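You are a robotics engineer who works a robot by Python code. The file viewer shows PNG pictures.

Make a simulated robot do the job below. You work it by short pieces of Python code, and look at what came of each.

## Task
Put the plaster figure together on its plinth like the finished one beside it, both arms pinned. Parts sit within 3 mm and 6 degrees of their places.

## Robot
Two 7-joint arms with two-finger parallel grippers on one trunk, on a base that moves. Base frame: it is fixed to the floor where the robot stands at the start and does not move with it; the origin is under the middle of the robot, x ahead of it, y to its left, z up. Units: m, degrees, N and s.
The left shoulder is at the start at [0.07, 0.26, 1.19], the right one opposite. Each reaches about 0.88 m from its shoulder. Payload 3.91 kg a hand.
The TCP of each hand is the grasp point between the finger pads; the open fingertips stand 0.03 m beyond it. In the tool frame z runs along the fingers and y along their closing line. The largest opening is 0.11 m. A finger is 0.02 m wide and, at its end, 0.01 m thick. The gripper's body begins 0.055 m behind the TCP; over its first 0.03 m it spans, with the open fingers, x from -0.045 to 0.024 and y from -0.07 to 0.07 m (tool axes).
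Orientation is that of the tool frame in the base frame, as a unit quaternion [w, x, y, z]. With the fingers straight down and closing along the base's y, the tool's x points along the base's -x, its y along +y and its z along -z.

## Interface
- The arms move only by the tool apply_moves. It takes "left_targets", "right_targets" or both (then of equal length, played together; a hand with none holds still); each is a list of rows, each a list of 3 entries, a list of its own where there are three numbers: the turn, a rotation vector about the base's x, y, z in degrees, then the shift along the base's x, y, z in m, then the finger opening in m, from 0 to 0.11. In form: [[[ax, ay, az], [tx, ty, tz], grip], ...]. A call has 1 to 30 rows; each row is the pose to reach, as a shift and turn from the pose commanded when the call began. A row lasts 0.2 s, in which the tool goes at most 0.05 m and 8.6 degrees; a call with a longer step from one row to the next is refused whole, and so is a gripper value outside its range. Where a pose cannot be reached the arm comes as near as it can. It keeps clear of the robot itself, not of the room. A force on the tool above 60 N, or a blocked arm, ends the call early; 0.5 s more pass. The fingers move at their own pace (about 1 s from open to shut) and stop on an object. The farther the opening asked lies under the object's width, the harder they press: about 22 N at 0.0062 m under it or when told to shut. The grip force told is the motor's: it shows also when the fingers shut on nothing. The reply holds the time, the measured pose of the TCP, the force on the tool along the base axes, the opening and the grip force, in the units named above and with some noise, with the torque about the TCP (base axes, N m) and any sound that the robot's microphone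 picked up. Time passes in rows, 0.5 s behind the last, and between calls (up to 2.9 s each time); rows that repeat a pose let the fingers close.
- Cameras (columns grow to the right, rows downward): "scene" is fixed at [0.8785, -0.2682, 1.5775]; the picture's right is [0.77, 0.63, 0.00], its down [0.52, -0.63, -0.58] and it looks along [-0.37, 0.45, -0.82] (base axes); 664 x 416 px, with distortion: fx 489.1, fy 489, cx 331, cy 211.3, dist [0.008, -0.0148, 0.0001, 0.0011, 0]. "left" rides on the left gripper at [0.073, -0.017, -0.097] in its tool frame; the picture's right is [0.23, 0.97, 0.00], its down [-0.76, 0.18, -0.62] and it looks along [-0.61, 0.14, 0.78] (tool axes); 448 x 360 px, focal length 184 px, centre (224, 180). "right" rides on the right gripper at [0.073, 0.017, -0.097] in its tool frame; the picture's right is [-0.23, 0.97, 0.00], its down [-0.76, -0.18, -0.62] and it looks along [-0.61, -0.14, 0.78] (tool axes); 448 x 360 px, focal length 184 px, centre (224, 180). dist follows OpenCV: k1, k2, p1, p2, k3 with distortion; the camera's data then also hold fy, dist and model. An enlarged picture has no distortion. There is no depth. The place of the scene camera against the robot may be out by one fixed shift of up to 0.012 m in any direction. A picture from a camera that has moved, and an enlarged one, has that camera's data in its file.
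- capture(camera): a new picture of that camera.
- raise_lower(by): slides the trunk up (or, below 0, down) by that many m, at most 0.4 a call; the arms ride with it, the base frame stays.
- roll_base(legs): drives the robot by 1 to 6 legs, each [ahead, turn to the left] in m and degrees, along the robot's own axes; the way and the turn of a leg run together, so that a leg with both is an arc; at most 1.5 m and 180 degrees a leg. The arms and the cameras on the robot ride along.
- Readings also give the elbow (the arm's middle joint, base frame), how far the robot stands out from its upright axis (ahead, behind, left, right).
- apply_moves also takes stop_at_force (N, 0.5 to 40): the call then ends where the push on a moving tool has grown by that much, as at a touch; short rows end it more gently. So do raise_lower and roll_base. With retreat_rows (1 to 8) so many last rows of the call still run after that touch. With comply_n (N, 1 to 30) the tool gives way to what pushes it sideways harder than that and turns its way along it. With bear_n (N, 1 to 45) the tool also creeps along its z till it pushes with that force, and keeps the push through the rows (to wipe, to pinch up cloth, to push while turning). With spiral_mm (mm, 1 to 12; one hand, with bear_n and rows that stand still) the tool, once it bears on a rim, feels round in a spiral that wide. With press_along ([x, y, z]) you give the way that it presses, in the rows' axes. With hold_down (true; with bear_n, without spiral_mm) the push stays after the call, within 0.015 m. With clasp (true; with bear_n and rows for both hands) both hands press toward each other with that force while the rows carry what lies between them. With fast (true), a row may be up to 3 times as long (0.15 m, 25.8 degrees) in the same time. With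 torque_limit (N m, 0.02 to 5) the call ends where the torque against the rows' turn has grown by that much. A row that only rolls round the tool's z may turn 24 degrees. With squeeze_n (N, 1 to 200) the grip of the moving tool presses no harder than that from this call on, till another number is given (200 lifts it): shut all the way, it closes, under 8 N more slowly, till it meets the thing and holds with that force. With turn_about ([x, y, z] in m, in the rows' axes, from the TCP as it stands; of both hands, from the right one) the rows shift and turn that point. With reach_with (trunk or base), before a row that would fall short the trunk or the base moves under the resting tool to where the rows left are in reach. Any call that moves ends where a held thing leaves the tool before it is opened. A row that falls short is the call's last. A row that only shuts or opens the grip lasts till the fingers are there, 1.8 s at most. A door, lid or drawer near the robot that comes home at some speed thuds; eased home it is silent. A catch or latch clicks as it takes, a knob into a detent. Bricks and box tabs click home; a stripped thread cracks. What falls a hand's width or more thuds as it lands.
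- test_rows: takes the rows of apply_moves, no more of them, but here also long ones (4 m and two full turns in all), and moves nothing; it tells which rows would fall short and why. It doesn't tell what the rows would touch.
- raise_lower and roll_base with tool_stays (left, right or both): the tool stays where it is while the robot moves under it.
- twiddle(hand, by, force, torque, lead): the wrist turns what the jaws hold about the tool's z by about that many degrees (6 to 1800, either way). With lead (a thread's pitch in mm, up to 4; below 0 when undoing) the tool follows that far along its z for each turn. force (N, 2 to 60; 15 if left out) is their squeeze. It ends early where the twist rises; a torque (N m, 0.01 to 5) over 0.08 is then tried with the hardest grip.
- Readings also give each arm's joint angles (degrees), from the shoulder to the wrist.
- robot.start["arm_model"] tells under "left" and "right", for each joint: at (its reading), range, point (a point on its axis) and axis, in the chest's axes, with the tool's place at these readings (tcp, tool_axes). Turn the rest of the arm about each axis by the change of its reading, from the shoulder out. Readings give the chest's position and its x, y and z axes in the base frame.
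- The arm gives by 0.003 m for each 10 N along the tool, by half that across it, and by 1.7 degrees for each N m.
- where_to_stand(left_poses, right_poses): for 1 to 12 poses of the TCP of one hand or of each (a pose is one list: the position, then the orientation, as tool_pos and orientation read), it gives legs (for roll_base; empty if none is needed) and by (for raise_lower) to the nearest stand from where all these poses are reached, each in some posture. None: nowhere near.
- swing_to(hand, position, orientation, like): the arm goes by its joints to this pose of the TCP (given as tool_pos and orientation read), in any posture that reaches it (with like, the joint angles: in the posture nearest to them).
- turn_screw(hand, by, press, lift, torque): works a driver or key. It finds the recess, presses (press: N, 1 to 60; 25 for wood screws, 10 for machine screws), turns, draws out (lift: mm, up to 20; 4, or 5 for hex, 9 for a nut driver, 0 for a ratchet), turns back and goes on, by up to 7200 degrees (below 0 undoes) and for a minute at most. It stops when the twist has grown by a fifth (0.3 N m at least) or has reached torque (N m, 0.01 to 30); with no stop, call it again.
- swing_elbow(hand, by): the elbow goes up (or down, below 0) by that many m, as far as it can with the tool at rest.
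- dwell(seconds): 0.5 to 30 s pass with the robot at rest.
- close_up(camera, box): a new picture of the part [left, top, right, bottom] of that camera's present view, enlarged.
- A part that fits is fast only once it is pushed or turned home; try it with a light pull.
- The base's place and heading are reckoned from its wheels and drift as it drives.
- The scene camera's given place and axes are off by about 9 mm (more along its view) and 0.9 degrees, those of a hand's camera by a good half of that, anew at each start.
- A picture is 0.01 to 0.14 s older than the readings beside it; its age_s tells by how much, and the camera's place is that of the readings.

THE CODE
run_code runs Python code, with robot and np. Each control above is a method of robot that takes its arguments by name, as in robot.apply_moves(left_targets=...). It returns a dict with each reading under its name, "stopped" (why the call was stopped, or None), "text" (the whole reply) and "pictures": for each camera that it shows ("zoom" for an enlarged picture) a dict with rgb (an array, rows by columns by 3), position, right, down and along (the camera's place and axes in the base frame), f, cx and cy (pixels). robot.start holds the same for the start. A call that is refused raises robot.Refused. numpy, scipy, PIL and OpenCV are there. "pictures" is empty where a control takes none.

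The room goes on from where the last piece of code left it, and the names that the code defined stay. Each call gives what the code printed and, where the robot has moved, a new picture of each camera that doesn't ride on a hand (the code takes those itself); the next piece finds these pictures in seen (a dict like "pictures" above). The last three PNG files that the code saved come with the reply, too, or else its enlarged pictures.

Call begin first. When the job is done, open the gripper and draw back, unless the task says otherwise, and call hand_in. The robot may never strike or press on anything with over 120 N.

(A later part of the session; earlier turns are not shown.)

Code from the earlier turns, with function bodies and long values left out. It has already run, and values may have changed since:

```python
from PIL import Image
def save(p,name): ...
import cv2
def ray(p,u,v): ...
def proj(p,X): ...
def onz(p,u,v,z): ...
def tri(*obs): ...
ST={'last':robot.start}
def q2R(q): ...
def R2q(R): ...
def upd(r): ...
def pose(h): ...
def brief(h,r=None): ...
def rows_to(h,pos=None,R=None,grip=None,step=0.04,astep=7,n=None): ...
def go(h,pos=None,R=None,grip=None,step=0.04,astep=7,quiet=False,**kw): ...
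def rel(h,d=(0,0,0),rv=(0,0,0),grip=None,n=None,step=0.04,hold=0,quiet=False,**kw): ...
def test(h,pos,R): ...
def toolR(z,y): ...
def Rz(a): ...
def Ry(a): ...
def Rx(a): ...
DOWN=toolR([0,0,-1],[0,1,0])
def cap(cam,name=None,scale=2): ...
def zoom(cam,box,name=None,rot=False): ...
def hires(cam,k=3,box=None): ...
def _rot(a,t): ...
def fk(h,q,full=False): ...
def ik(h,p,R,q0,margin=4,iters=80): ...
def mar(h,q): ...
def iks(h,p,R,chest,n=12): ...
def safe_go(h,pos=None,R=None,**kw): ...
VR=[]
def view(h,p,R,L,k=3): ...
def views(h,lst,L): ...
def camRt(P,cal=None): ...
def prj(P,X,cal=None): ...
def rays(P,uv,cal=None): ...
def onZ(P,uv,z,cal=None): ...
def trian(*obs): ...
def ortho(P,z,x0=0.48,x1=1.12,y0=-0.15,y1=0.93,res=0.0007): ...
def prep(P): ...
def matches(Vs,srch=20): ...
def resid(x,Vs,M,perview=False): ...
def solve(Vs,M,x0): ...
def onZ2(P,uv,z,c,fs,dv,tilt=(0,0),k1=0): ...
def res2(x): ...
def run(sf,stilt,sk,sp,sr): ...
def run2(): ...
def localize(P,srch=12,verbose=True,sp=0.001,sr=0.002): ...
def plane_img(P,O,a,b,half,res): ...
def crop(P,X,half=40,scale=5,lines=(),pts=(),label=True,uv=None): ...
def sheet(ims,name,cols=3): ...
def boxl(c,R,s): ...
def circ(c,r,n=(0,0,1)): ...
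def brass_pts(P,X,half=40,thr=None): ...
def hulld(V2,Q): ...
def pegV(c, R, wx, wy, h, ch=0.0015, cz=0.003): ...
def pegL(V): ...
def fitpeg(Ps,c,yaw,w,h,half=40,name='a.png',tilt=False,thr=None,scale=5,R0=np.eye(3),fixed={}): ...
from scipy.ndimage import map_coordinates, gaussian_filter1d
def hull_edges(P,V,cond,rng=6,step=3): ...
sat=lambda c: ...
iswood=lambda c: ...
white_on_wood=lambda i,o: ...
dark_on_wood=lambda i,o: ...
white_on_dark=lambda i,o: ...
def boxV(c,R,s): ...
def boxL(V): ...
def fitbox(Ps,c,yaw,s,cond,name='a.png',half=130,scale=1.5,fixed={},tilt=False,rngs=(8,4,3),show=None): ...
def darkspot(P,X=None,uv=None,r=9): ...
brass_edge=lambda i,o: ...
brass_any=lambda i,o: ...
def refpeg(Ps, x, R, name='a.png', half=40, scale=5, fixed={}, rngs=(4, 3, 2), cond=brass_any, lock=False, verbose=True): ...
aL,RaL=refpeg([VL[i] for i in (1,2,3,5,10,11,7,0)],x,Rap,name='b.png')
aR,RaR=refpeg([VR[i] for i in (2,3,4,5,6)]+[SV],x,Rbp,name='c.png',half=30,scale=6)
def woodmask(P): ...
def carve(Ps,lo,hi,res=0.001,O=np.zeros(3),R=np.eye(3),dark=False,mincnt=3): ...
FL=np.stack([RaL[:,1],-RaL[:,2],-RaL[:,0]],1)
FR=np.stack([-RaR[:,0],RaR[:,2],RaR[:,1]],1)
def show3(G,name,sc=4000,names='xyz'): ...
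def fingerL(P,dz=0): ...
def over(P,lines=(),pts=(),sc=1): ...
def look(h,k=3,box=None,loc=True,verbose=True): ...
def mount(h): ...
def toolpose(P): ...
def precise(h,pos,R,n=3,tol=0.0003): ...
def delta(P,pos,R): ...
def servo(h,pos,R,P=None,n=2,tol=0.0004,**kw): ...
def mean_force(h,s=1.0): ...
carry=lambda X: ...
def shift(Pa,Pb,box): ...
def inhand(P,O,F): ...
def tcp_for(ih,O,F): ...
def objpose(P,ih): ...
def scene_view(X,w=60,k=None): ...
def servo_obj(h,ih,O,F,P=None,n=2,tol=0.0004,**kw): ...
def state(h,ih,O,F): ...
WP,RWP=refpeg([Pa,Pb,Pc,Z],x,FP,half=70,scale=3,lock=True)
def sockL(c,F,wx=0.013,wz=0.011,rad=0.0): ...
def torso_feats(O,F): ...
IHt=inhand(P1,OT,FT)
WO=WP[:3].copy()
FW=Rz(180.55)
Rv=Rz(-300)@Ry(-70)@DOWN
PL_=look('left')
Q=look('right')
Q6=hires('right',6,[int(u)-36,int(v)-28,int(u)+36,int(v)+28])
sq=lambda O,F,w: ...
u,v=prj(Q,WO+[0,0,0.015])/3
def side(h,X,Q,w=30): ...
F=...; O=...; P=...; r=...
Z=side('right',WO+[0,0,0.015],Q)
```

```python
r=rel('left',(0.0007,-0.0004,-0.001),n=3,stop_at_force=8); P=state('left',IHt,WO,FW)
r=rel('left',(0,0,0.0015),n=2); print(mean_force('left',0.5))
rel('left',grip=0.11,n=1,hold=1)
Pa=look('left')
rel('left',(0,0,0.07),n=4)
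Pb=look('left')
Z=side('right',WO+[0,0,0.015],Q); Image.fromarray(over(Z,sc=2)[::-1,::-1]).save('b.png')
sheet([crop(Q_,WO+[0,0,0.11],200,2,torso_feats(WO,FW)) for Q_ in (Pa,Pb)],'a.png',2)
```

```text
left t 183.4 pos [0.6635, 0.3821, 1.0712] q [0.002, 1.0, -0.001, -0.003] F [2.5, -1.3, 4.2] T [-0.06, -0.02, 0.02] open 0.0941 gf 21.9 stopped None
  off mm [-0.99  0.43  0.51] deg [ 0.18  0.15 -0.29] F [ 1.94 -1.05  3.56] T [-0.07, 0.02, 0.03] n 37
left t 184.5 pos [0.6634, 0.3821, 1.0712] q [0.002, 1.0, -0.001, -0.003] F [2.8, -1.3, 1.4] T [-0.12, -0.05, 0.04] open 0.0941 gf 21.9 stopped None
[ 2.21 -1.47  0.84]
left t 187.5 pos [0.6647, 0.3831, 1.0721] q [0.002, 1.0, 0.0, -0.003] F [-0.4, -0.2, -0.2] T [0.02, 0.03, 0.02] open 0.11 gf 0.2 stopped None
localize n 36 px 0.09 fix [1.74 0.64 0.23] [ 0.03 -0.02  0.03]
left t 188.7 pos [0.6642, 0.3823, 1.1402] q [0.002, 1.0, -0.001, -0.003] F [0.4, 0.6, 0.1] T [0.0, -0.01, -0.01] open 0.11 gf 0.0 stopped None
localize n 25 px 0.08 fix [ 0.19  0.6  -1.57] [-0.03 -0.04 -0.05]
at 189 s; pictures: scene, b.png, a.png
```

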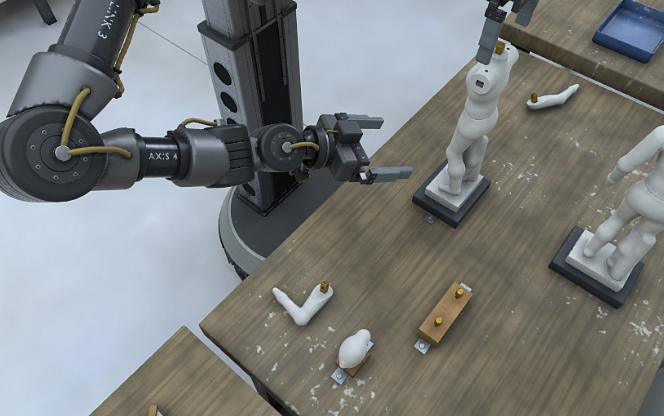

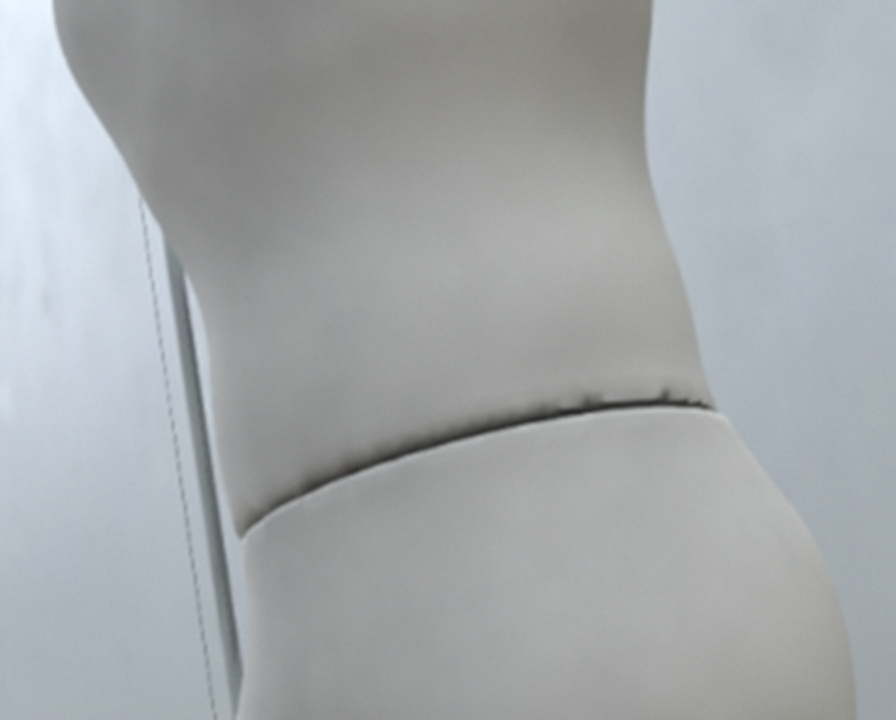

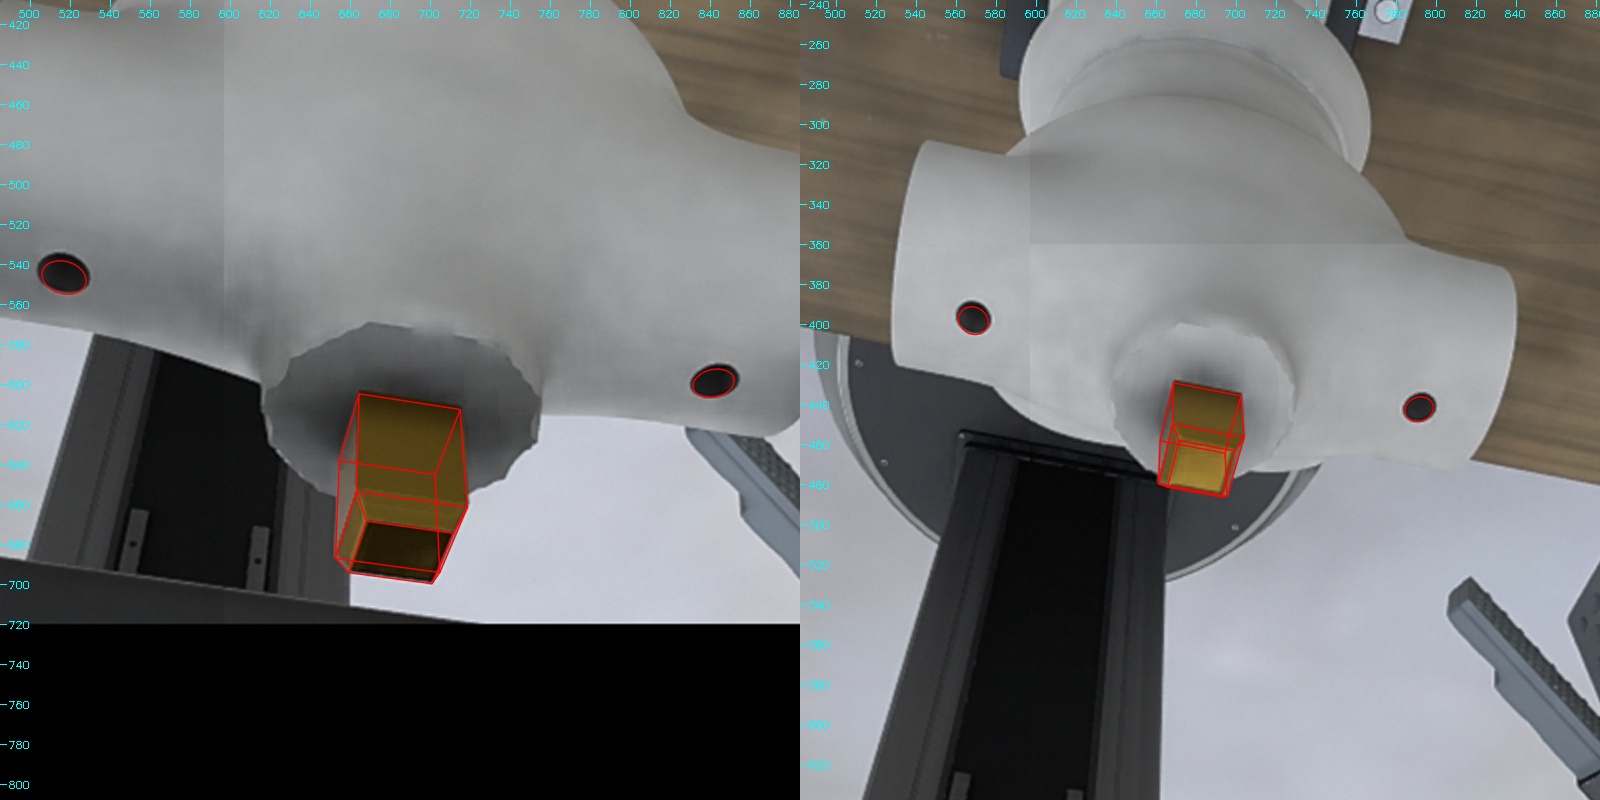

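```python
ch=np.array(ST['last']['chest position']); print(ch)
def axR(z,x):
    z=np.array(z,float); z/=np.linalg.norm(z); x=np.array(x,float); x-=z*(x@z); x/=np.linalg.norm(x)
    return np.stack([x,np.cross(z,x),z],1)
c17,s17=np.cos(np.radians(18)),np.sin(np.radians(18))
# tool poses in the arm's frame (s=+1: figure's left arm, peg along -Y; s=-1: right arm, peg along +Y)
def giver(s,O,F): return O+F@np.array([0,-s*0.0315,0]), F@axR([0,s,0],[0,0,-1])
def taker(s,O,F,A=None,beyond=0.011):
    A=np.array([0,s*0.0105,-0.025]) if A is None else np.array(A); z=np.array([0,-s*c17,-s17])
    return O+F@(A+z*(beyond-0.03)), F@axR(z,[0,0,1])
F0=Rz(180.5)
def show_ik(n,h,p,R):
    s=iks(h,p,R,ch,8); print(n,h,p,[(q.round().astype(int).tolist(),int(mar(h,q))) for q in s[:3]])
show_ik('pick bent','right',*giver(-1,aR[:3],FR))
show_ik('pick straight','left',*giver(1,aL[:3],FL))
for x in (0.5,0.54):
  for z in (0.95,1.05):
    O=np.array([x,0.385,z])
    show_ik('give','right',*giver(-1,O,F0)); show_ik('take','left',*taker(-1,O,F0))
show_ik('insert','left',*taker(-1,WO+F0@[-0.001,-0.047,0.084],F0))
show_ik('insert','right',*taker(1,WO+F0@[-0.001,0.047,0.084],F0))
```

```text
[0.1891 0.385  1.2922]
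pick bent right [0.6051 0.035  0.7696] [([0, 18, -13, 104, 4, -99, -84], 16), ([0, 11, 2, 103, -31, -100, -65], 15), ([3, 23, -27, 103, 34, -100, -101], 15)]
pick straight left [0.6613 0.7433 0.7691] [([32, 55, -67, 100, -33, -39, -15], 44), ([45, 56, -87, 100, -27, -37, -8], 43), ([7, -7, 40, 98, -51, -77, -105], 16)]
give right [0.5003 0.3535 0.95  ] [([4, 31, -34, 115, -48, 16, 25], 29), ([28, 44, -79, 116, -9, 19, 33], 28)]
take left [0.4998 0.4136 0.9309] [([27, 43, -70, 122, -26, -3, -142], 21), ([41, 45, -91, 123, -10, -2, -140], 21)]
give right [0.5003 0.3535 1.05  ] [([13, 37, -38, 131, -40, 8, 45], 12), ([23, 44, -56, 131, -24, 8, 45], 12), ([37, 48, -78, 131, -8, 8, 45], 12)]
take left [0.4998 0.4136 1.0309] [([53, 47, -90, 137, -14, -11, -125], 7), ([30, 42, -54, 137, -41, -10, -124], 6)]
give right [0.5403 0.3535 0.95  ] [([26, 41, -68, 110, -18, 22, 34], 33), ([40, 43, -90, 111, -1, 23, 39], 33)]
take left [0.5398 0.4136 0.9309] [([27, 40, -61, 117, -34, 1, -142], 27), ([51, 43, -100, 117, -5, 3, -135], 26)]
give right [0.5403 0.3535 1.05  ] [([18, 35, -38, 125, -41, 11, 45], 18), ([44, 47, -81, 126, -7, 12, 49], 18)]
take left [0.5398 0.4136 1.0309] [([30, 38, -47, 131, -47, -5, -124], 13), ([54, 46, -86, 131, -18, -5, -123], 13)]
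insert left [0.6648 0.4576 1.0426] [([52, 44, -65, 109, -36, 16, -124], 34), ([66, 47, -88, 110, -19, 18, -119], 33)]
insert right [0.6661 0.3065 1.0426] [([48, 42, -56, 108, -44, 17, -127], 36), ([58, 46, -73, 109, -30, 19, -123], 35), ([72, 47, -96, 109, -14, 21, -118], 34)]
at 189 s; pictures: none, as the robot has not moved
```

```python
safe_go('left',[0.62,0.58,1.17],Rz(-230)@DOWN,quiet=True)
pg,Rg=giver(-1,aR[:3],FR)
rel('right',grip=0.035,n=1,quiet=True)
r=safe_go('right',[0.60,0.04,0.93],Rz(-275)@Ry(-25)@DOWN)
r=safe_go('right',[0.60,0.05,0.85],Rz(-275)@Ry(-25)@DOWN); upd(robot.dwell(seconds=0.5))
Pa=look('right')
r=safe_go('right',[0.61,0.04,0.85],Rz(-215)@DOWN); upd(robot.dwell(seconds=0.5))
Pb=look('right')
r=safe_go('right',pg-Rg[:,2]*0.05,Rg); upd(robot.dwell(seconds=0.5)); print(r['right_joint angles'])
Pc=look('right')
Z=scene_view(aR[:3],25)
x=aR.copy(); x[4:9]=[0.0118,0.0098,0.0224,0.0015,0.003]
aR,RaR=refpeg([Pa,Pb,Pc,VR[6],VR[5],VR[4]],x,RaR,half=60,scale=3.3)
save(Pb,'b.png')
```

```text
right t 194.0 pos [0.5988, 0.0393, 0.9295] q [0.159, -0.658, 0.721, 0.147] F [-0.1, 0.5, 0.7] T [0.01, 0.02, 0.02] open 0.0355 gf 0.1 stopped None
right t 195.2 pos [0.5998, 0.0508, 0.8505] q [0.161, -0.661, 0.718, 0.145] F [-0.3, 0.7, 0.7] T [0.01, -0.02, -0.02] open 0.0355 gf 0.0 stopped None
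localize n 10 px 0.21 fix [ 0.76 -0.73  1.79] [0.   0.01 0.17]
right t 198.0 pos [0.6103, 0.0393, 0.8511] q [0.0, 0.955, -0.298, 0.0] F [0.1, 0.0, 0.1] T [-0.01, 0.03, 0.03] open 0.0355 gf 0.1 stopped None
localize n 11 px 0.16 fix [0.24 0.24 1.69] [-0.    0.02  0.03]
right t 200.5 pos [0.6016, 0.0496, 0.8163] q [0.078, 0.72, -0.679, 0.124] F [0.0, 0.0, 0.1] T [-0.03, 0.02, 0.01] open 0.0355 gf 0.1 stopped None
[76.8, 35.6, -121.5, 108.0, -70.8, -30.8, 72.3]
localize n 16 px 0.28 fix [ 0.36 -0.4   0.59] [-0.01 -0.07 -0.02]
foot [0.6074 0.0261 0.7392] dims [11.76  9.5  23.54  1.94  4.23] R [[0.9953, 0.0847, 0.0464], [-0.0688, 0.9591, -0.2746], [-0.0677, 0.2702, 0.9604]] n,med [(170, 0.0), (135, 0.25), (127, 0.25), (77, 0.25), (49, 0.25), (40, 0.25)]
at 201 s; pictures: scene, a.png, b.png
```

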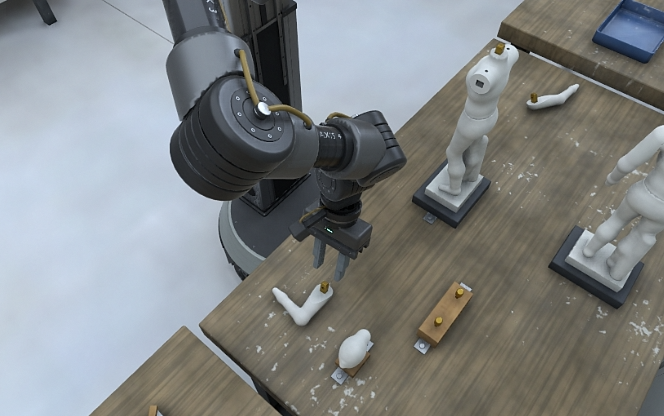

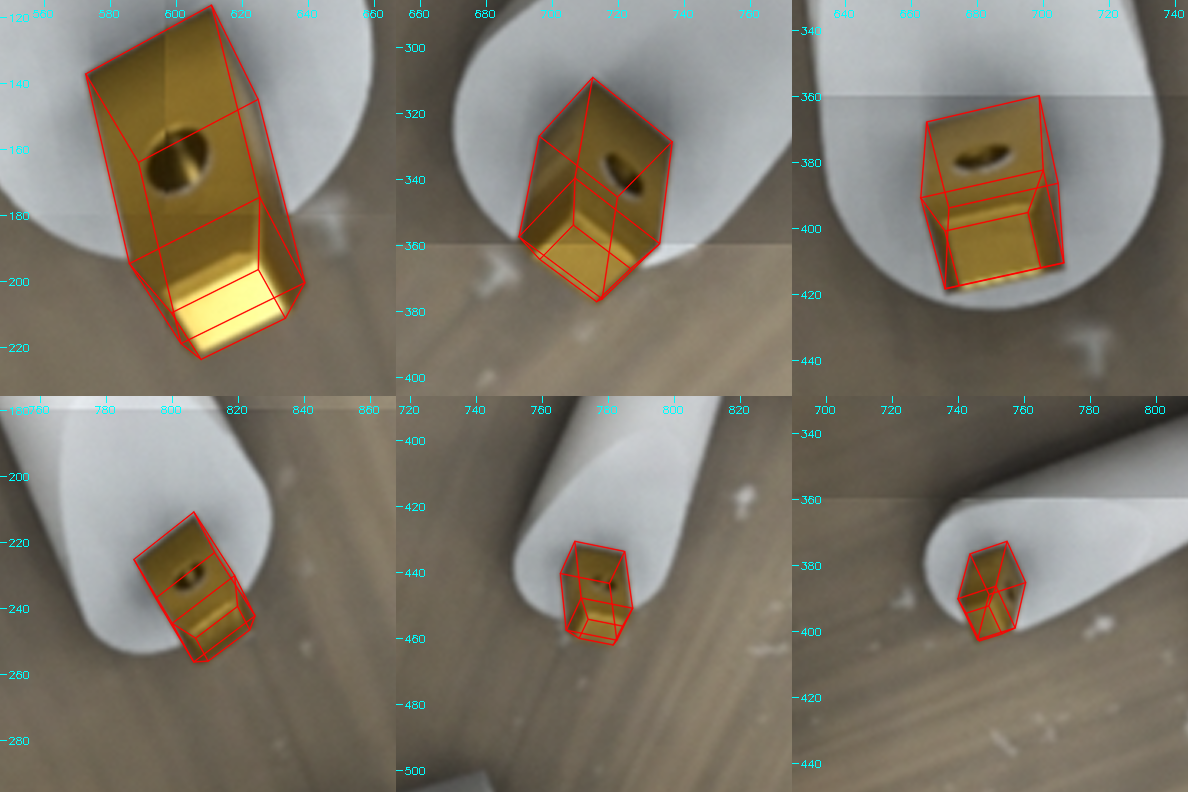

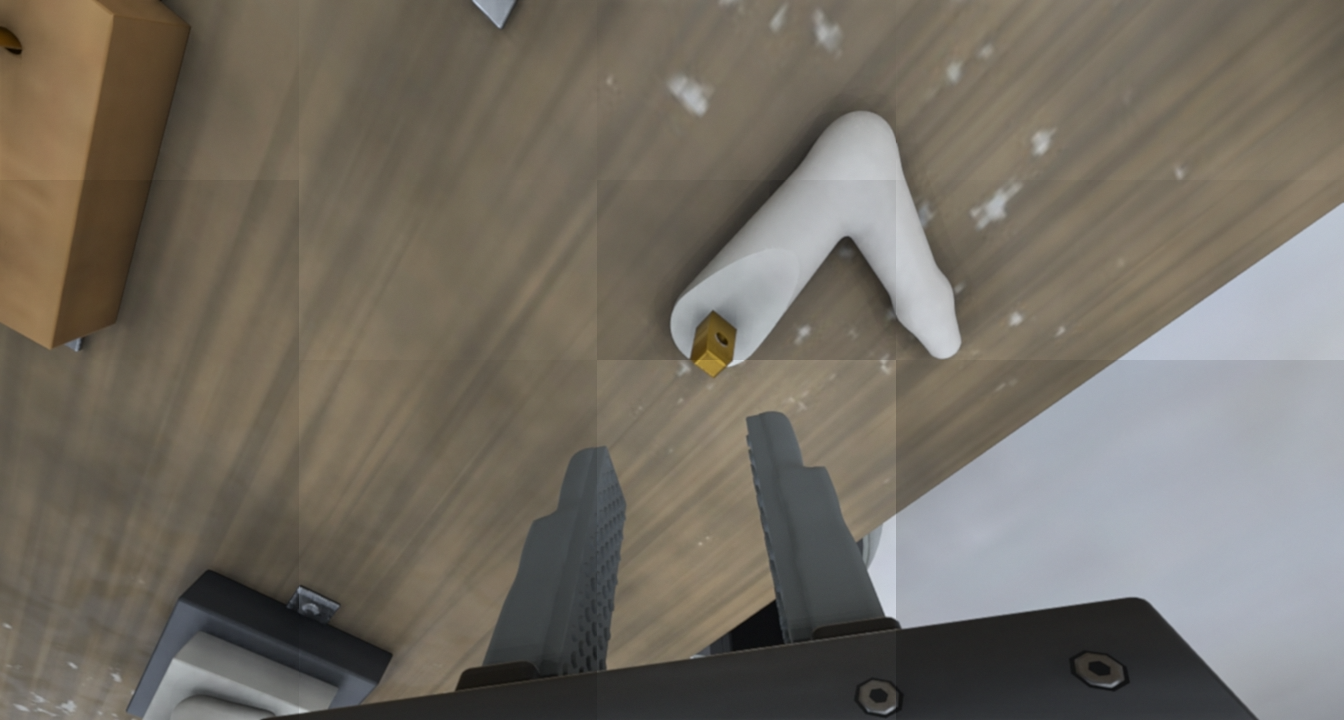

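```python
ADIM=[0.0118,0.0098,0.0224,0.0015,0.003]
x=aR.copy(); x[4:9]=ADIM
aR,RaR=refpeg([Pa,Pb,Pc,VR[6],VR[5],VR[4]],x,RaR,lock=True,name=None)
FR=np.stack([-RaR[:,0],RaR[:,2],RaR[:,1]],1)
pg,Rg=giver(-1,aR[:3],FR)
P=servo('right',pg-Rg[:,2]*0.025,Rg,P=Pc,n=1,stop_at_force=3)
P=servo('right',pg,Rg,P=P,n=2,stop_at_force=3,tol=0.0006)
P0=P
rel('right',grip=0.016,n=1); rel('right',grip=0.0,n=1,hold=2); print(mean_force('right'))
P1=look('right')
rel('right',(0,0,0.012),n=4,hold=1); print(mean_force('right'))
P2=look('right')
sheet([Q_['rgb'][60:620,450:1000] for Q_ in (P0,P1,P2)],'a.png')
```

```text
foot [0.6074 0.0262 0.7392] dims [11.8  9.8 22.4  1.5  3. ] R [[0.9957, 0.0788, 0.0492], [-0.0625, 0.9601, -0.2727], [-0.0688, 0.2685, 0.9608]] n,med [(175, 0.24), (134, 0.25), (141, 0.25), (79, 0.25), (52, 0.26), (44, 0.26)]
  err mm [  1.18  -9.44 -24.64] deg [0.76 0.4  0.43] n 16
  err mm [ 0.44 -0.23 -0.18] deg [ 0.4   0.03 -0.17] n 10
  err mm [  2.16  -6.95 -24.21] deg [ 0.4   0.03 -0.17] n 10
  err mm [ 0.05  0.15 -0.54] deg [-0.3   0.12 -0.18] n 11
  err mm [-0.74  0.07  0.7 ] deg [-0.06 -0.11  0.31] n 10
right t 205.2 pos [0.6059, 0.0345, 0.7665] q [0.078, 0.722, -0.677, 0.116] F [0.3, 0.2, -0.3] T [0.0, 0.0, -0.01] open 0.0162 gf 0.0 stopped None
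right t 206.2 pos [0.6034, 0.0338, 0.7662] q [0.078, 0.722, -0.677, 0.116] F [-0.7, 0.0, 0.4] T [0.06, 0.0, 0.02] open 0.0118 gf 21.8 stopped None
[0.15 0.08 0.05]
localize n 9 px 0.27 fix [ 1.35 -1.08  0.52] [-0.08 -0.05 -0.  ]
right t 208.4 pos [0.6052, 0.033, 0.7785] q [0.076, 0.723, -0.676, 0.116] F [0.4, 0.7, -1.0] T [0.06, 0.01, -0.01] open 0.0118 gf 22.5 stopped None
[ 0.1  -0.09 -0.97]
localize n 8 px 0.51 fix [0.55 0.31 1.34] [ 0.01 -0.01  0.01]
at 209 s; pictures: scene, a.png
```

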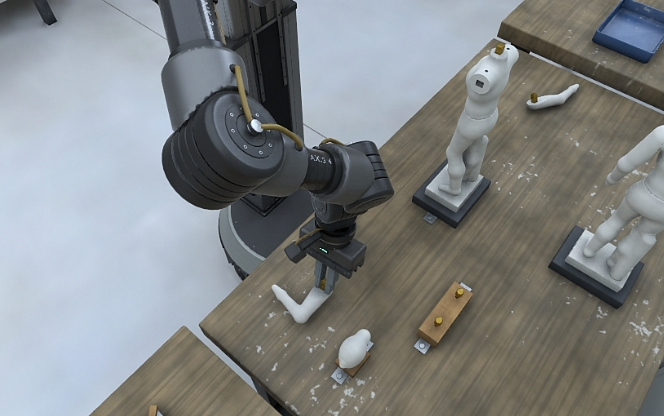

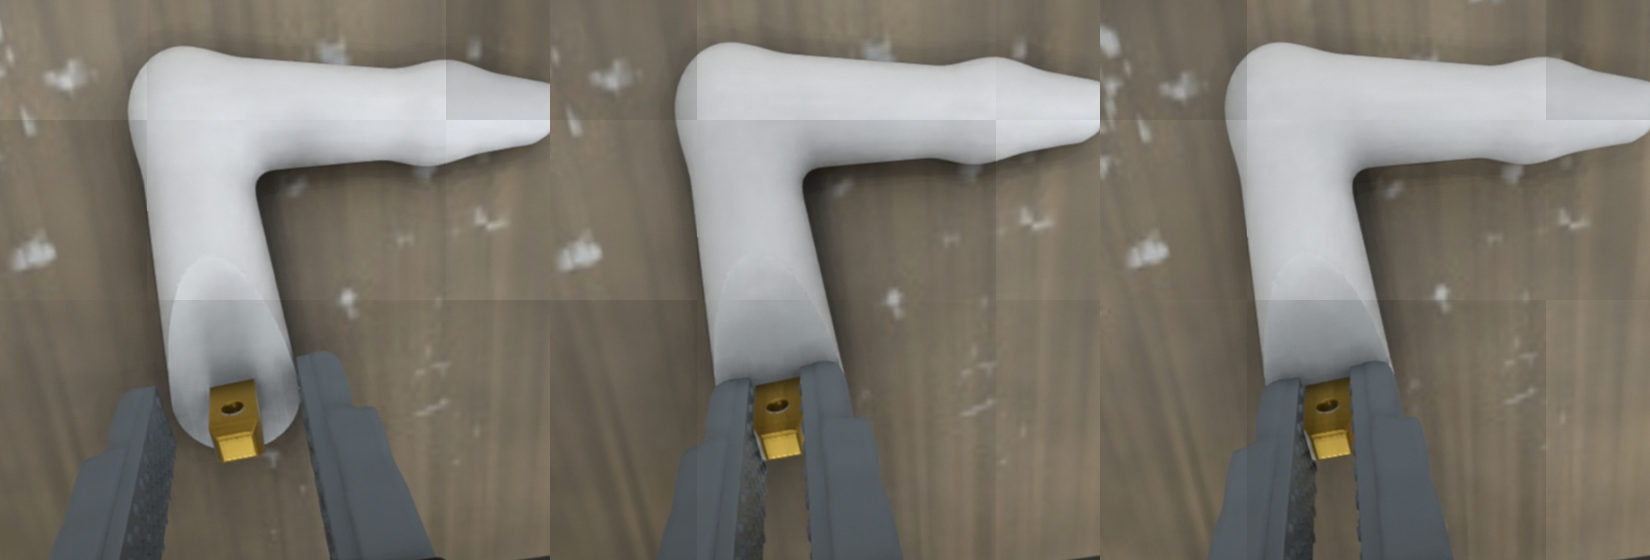

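```python
IHg=inhand(P0,aR[:3],FR); print(IHg)
HO=np.array([0.525,0.385,0.96]); F0=Rz(180.5)
ph,Rh=tcp_for(IHg,HO,F0)
p,R=pose('right')
r=safe_go('right',[p[0]-0.01,p[1],0.88],R,step=0.02)
r=safe_go('right',[0.56,0.14,0.95],Rh,step=0.02,astep=5); print(r['right_joint angles'])
r=safe_go('right',[0.53,0.22,0.96],Rh,step=0.02)
r=safe_go('right',ph,Rh,step=0.02); print(r['right_joint angles'],r['right_elbow'])
P=look('right',loc=False); print(shift(P2,P,(600,330,740,520)))
Image.fromarray(P['rgb'][::-1,::-1]).save('a.png')
pt,Rt=taker(-1,HO,F0)
print(test('left',pt-Rt[:,2]*0.09,Rt))
```

```text
(array([0.0001, 0.0006, 0.0308]), array([[ 0.0048, -0.0009, -1.    ],
       [ 1.    ,  0.0032,  0.0048],
       [ 0.0032, -1.    ,  0.0009]]))
right t 211.2 pos [0.5958, 0.0337, 0.8801] q [0.076, 0.723, -0.676, 0.116] F [-0.7, -0.1, -1.9] T [0.03, -0.03, 0.01] open 0.0118 gf 21.8 stopped None
right t 216.0 pos [0.5599, 0.1393, 0.9518] q [0.497, -0.502, 0.498, 0.503] F [-0.5, 0.7, -0.9] T [-0.05, 0.02, 0.03] open 0.0118 gf 22.1 stopped None
[48.8, 65.2, -102.0, 100.8, 8.1, 54.8, 44.7]
right t 218.0 pos [0.5306, 0.22, 0.9595] q [0.496, -0.502, 0.499, 0.503] F [-0.4, 0.4, -1.0] T [-0.05, -0.01, 0.0] open 0.0118 gf 22.0 stopped None
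right t 220.1 pos [0.5238, 0.3551, 0.9612] q [0.496, -0.5, 0.499, 0.505] F [0.6, -0.4, -1.4] T [-0.07, -0.01, 0.02] open 0.0118 gf 22.2 stopped None
[47.9, 43.6, -104.6, 114.6, 11.0, 19.9, 42.0] [0.472, -0.11, 1.0869]
(0.5, array([14.9 , -6.73], dtype=float32))
every row is in reach
at 220 s; pictures: scene, a.png
```

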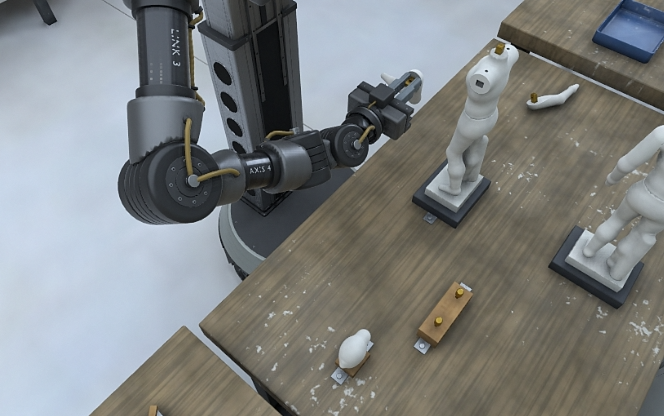

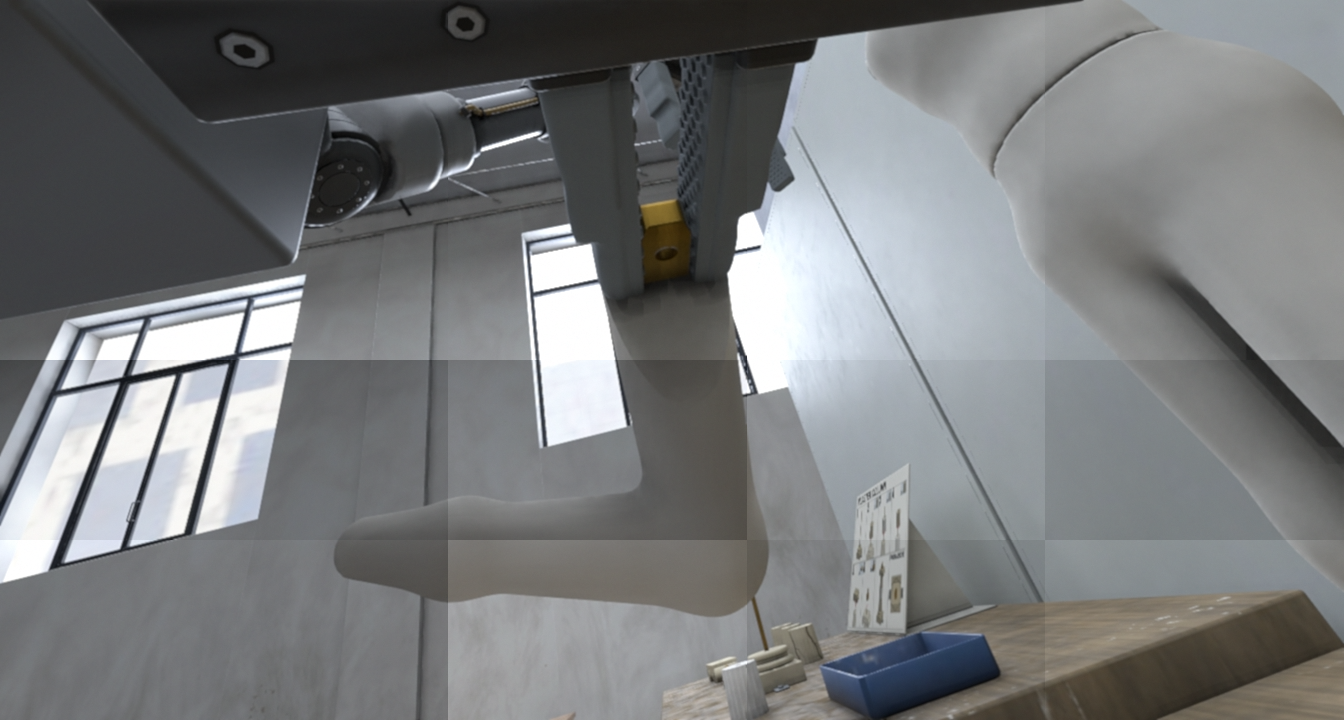

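```python
rel('left',grip=0.05,n=1,quiet=True)
r=safe_go('left',[0.55,0.60,1.04],Rt,step=0.03,astep=5); print(r['left_joint angles'])
r=safe_go('left',pt-Rt[:,2]*0.07,Rt,step=0.02); print(r['left_joint angles'],r['left_elbow'])
upd(robot.dwell(seconds=0.5))
PLf=look('left'); PRt=look('right',loc=False)
def armL(O,F,s,bent=True):
    O=np.array(O); L=pegL(pegV(O,F@np.array([[1,0,0],[0,0,-s],[0,s,0]]),*ADIM))
    L+=[circ(O+F@[0,-s*0.012,z],0.0025,F[:,2]) for z in (0.0049,-0.0049)]
    L+=[circ(O+F@[0,s*0.0105,-0.025],0.0153,F@[0,-s*0.3,0.95]),circ(O,0.0167,F[:,1])]
    return L
def fingers(t,R,o):
    L=[]
    for s in (1,-1): L+=boxl(t+R@[0,s*(o/2+0.005),0.01],R,[0.02,0.01,0.04])
    return L
O,F=objpose(PRt,IHg); print(O,R2q(F))
Z=scene_view(O,40)
tl,Rl=toolpose(PLf)
Image.fromarray(over(PLf,armL(O,F,-1))).save('a.png')
Image.fromarray(over(PRt,armL(O,F,-1)+fingers(tl,Rl,0.05))[::-1,::-1]).save('b.png')
Image.fromarray(over(Z,armL(O,F,-1)+fingers(tl,Rl,0.05),sc=2)).save('c.png')
```

```text
left t 224.9 pos [0.5497, 0.6002, 1.0409] q [0.412, 0.577, -0.569, 0.417] F [0.2, -0.1, -0.5] T [0.0, 0.04, -0.02] open 0.0503 gf 0.1 stopped None
[78.6, 72.8, -114.0, 125.9, -8.7, 27.4, -128.4]
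left t 227.0 pos [0.5251, 0.48, 0.9632] q [0.414, 0.576, -0.568, 0.418] F [0.2, 0.9, 0.3] T [0.03, 0.02, 0.01] open 0.0503 gf 0.0 stopped None
[65.6, 52.1, -117.5, 125.1, 4.2, 7.0, -133.7] [0.4819, 0.9294, 1.1743]
localize n 5 px 0.09 fix [ 0.68 -0.42 -0.1 ] [-0.03  0.04 -0.  ]
[0.5236 0.387  0.9594] [-0.002834243110913623, 0.0020724645060837877, -0.0012469645256998954, 0.9999930584940733]
at 228 s; pictures: scene, a.png, b.png, c.png
```

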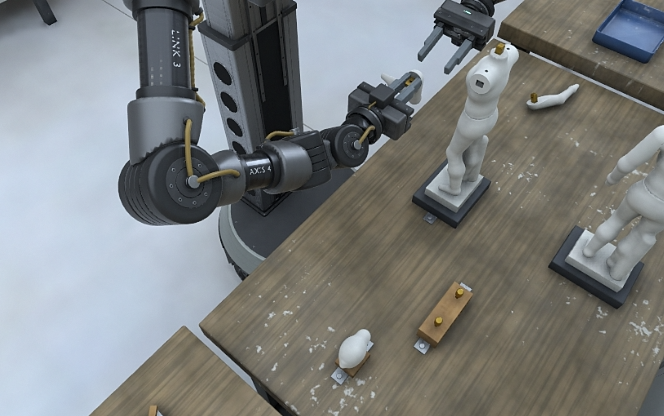

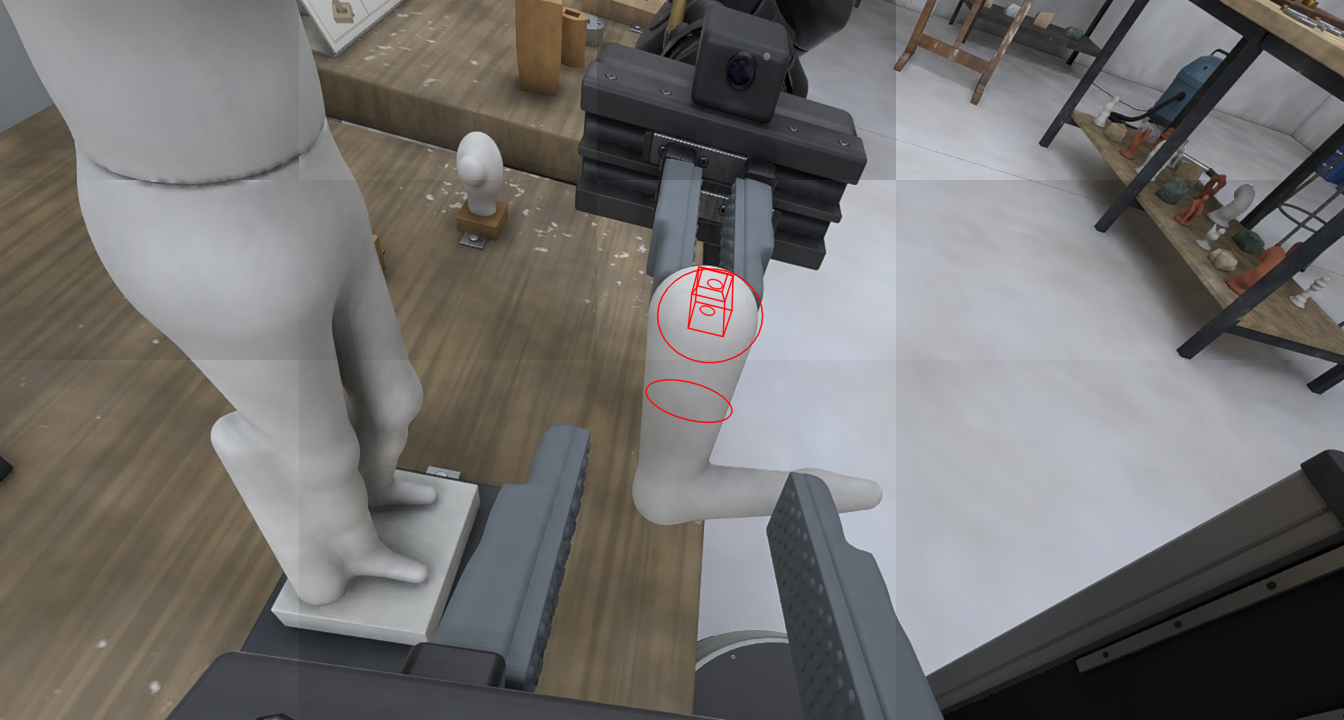

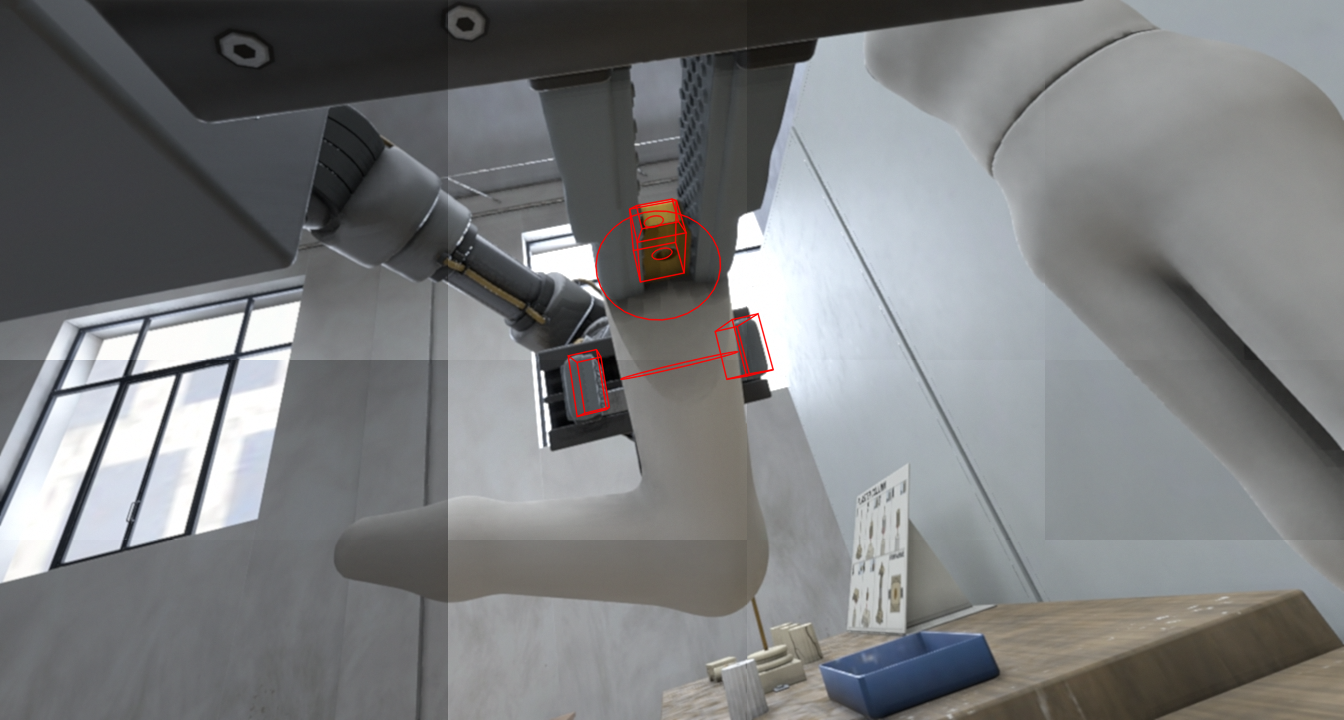

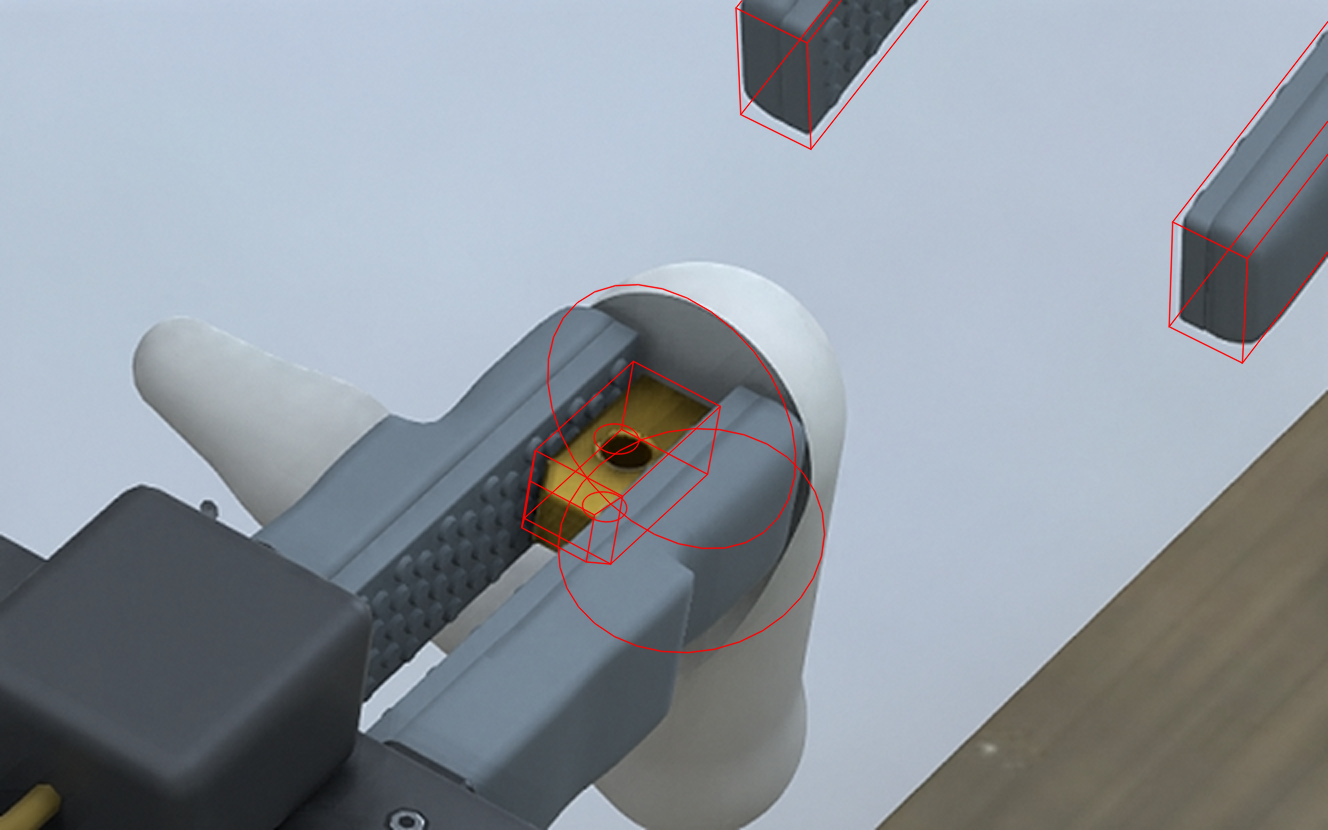

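```python
Oh=O+np.array([0.0015,0,-0.0005]); Fh=F
pt,Rt=taker(-1,Oh,Fh,A=[0.0005,-0.0105,-0.025],beyond=0.011)
d,rv=delta(PLf,pt,Rt); print(d,rv)
r=rel('left',d,rv,n=7,hold=1,stop_at_force=3)
PLf=look('left'); PRt=look('right',loc=False)
tl,Rl=toolpose(PLf); print(tl-pt)
Z=scene_view(O,40)
Image.fromarray(over(PLf,armL(Oh,Fh,-1))).save('a.png')
Image.fromarray(over(PRt)[::-1,::-1]).save('b.png')
Image.fromarray(over(Z,armL(Oh,Fh,-1)+fingers(tl,Rl,0.05),sc=2)).save('c.png')
```

```text
[-0.0015 -0.0629 -0.0238] [ 0.2859  0.1371 -0.2921]
left t 230.6 pos [0.5236, 0.4157, 0.9398] q [0.417, 0.573, -0.571, 0.416] F [-1.3, 0.3, 0.2] T [0.02, -0.06, 0.01] open 0.0503 gf 0.0 stopped None
localize: few points 3
[-0.0023  0.0008 -0.0001]
at 231 s; pictures: scene, a.png, b.png, c.png
```

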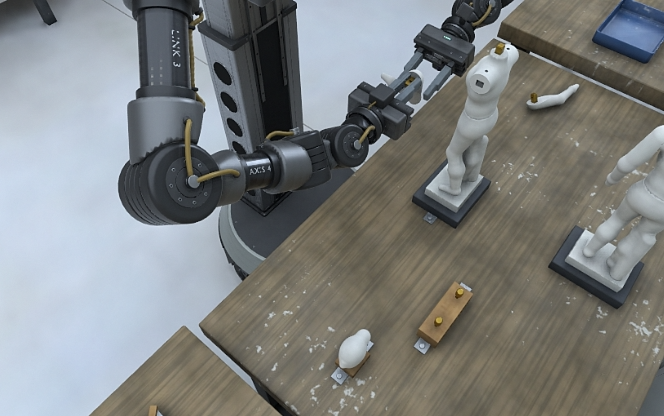

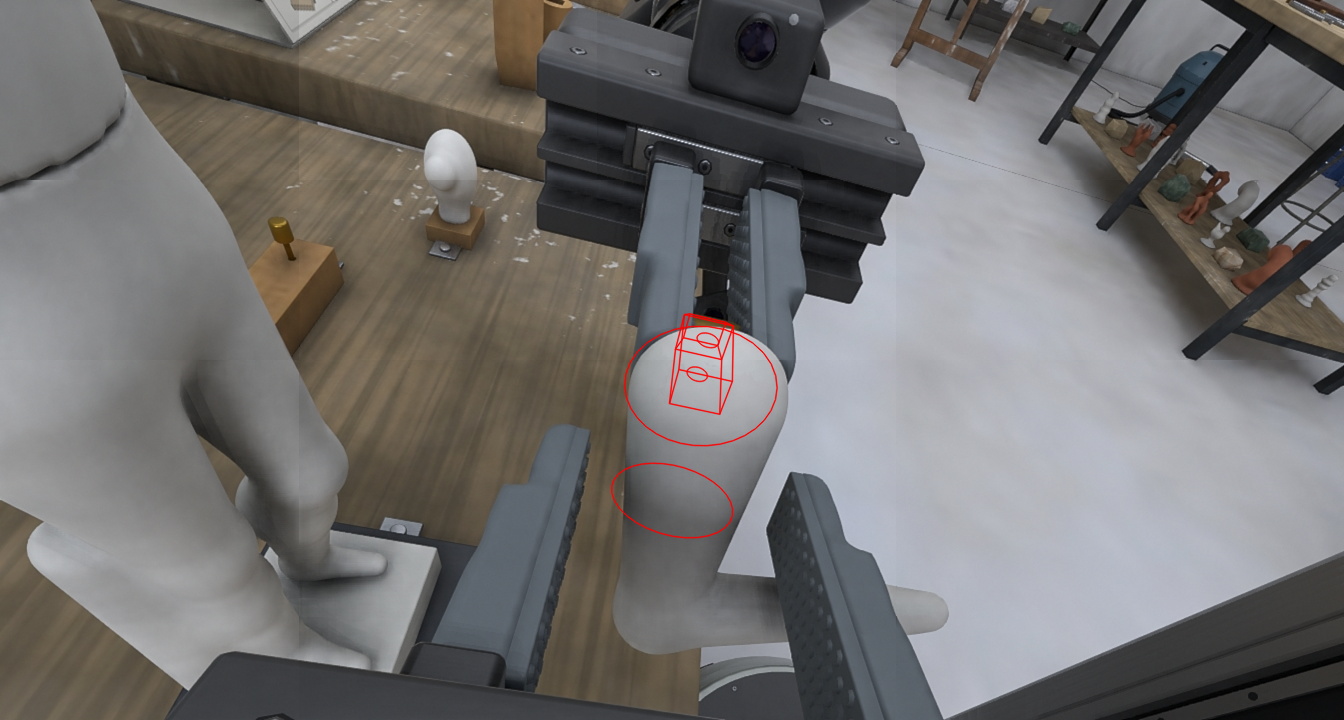

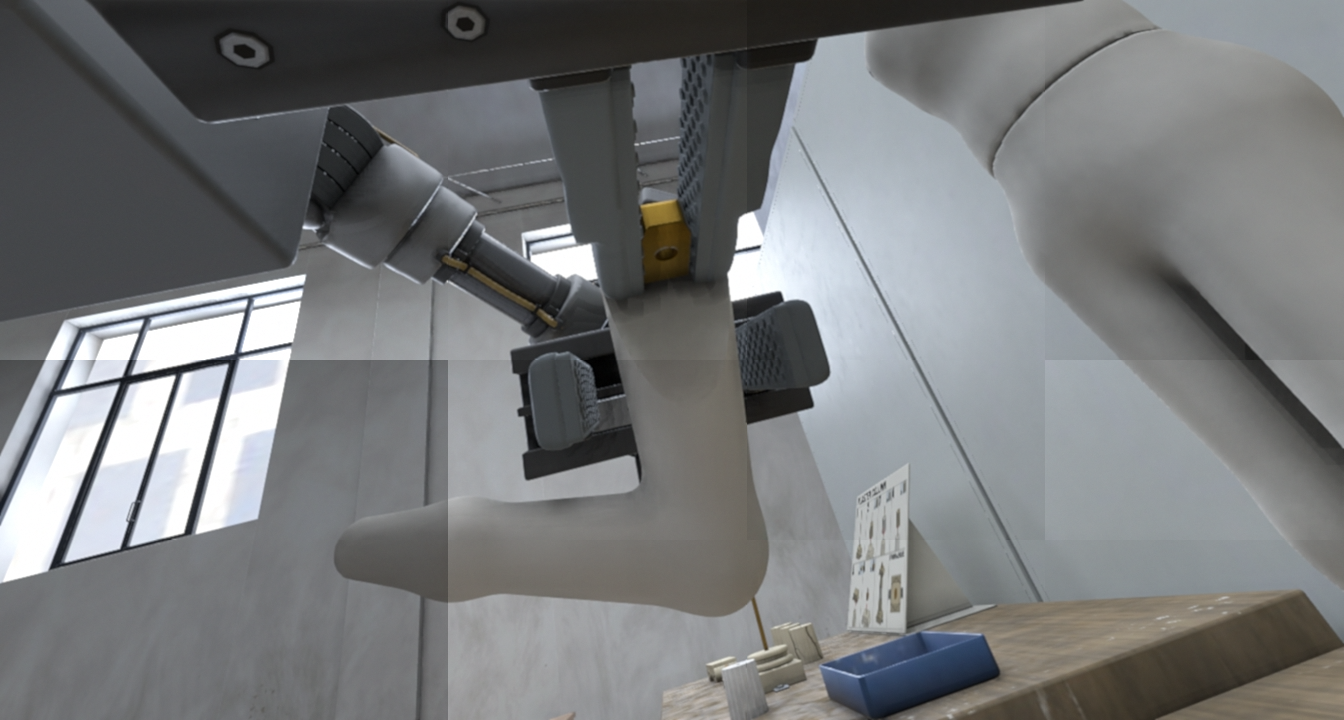

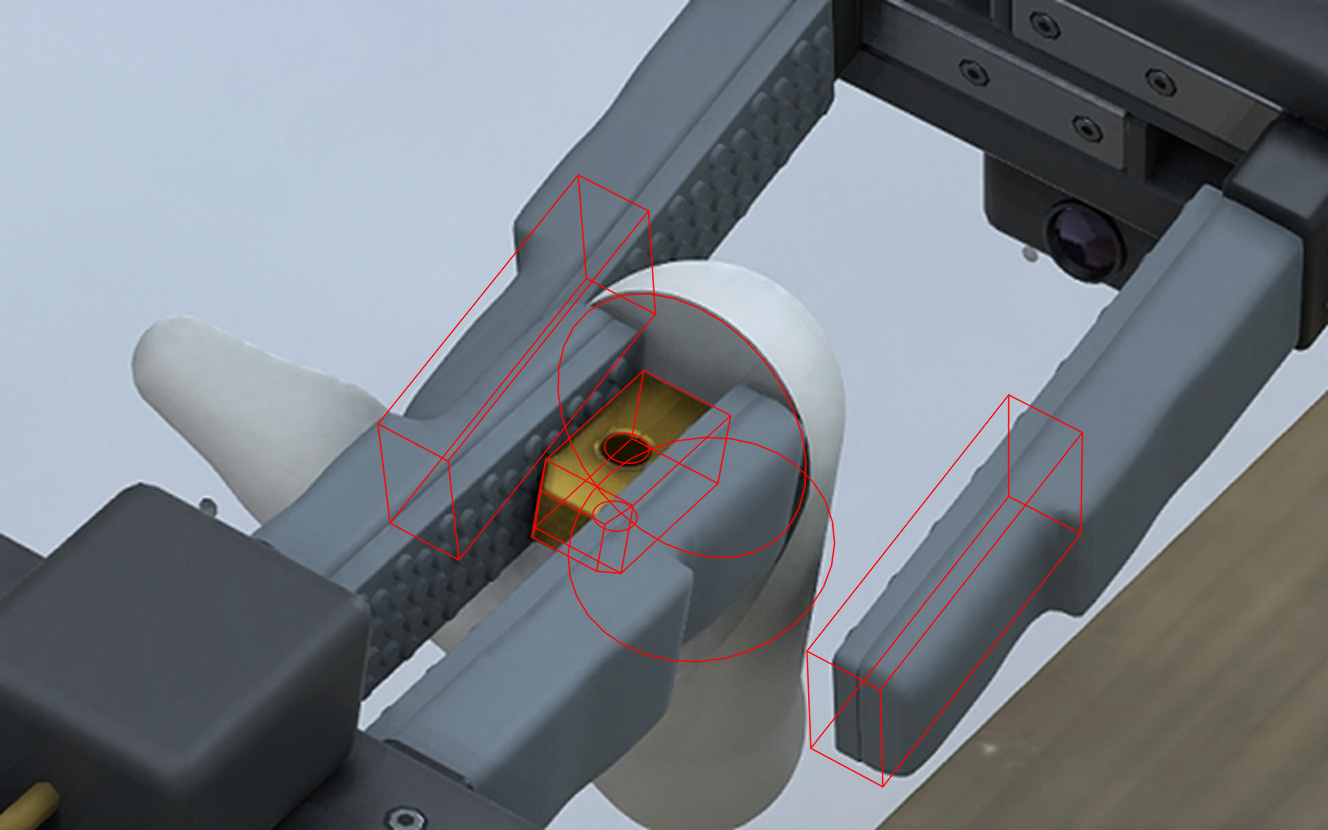

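```python
def tool_plane(P,z,half=0.04,res=0.0001,name='a.png'):
    t,R=toolpose(P)
    im=plane_img(P,t+R@[0,0,z],R[:,1],-R[:,0],half,res).copy(); n=int(round(half/res))
    for m in range(-int(half*1000),int(half*1000)+1,5):
        c=n+int(m/1000/res); col=(255,0,0) if m==0 else (0,200,0)
        for rr in (n-100,n,n+100): cv2.line(im,(c,rr-4),(c,rr+4),col,1)
        cv2.putText(im,str(m),(c-8,n+20),0,0.35,(255,0,0),1)
    Image.fromarray(im).save(name); return im
im=tool_plane(PLf,0.019)
t,R=toolpose(PLf)
raw=plane_img(PLf,t+R@[0,0,0.019],R[:,1],-R[:,0],0.04,0.0001).astype(float).mean(2)
for xx in (20,10,0,-10):
    row=raw[400-xx*10-3:400-xx*10+4].mean(0); g=np.abs(gaussian_filter1d(row,3,order=1))
    a=200+np.argmax(g[200:330]); b=480+np.argmax(g[480:610]); print(xx,(a-400)/10,(b-400)/10,'mid',(a+b-800)/20,'w',(b-a)/10)
```

```text
20 -17.6 16.4 mid -0.6 w 34.0
10 -16.2 15.9 mid -0.15 w 32.1
0 -15.0 15.4 mid 0.2 w 30.4
-10 -13.6 14.8 mid 0.6 w 28.4
at 231 s; pictures: a.png
```

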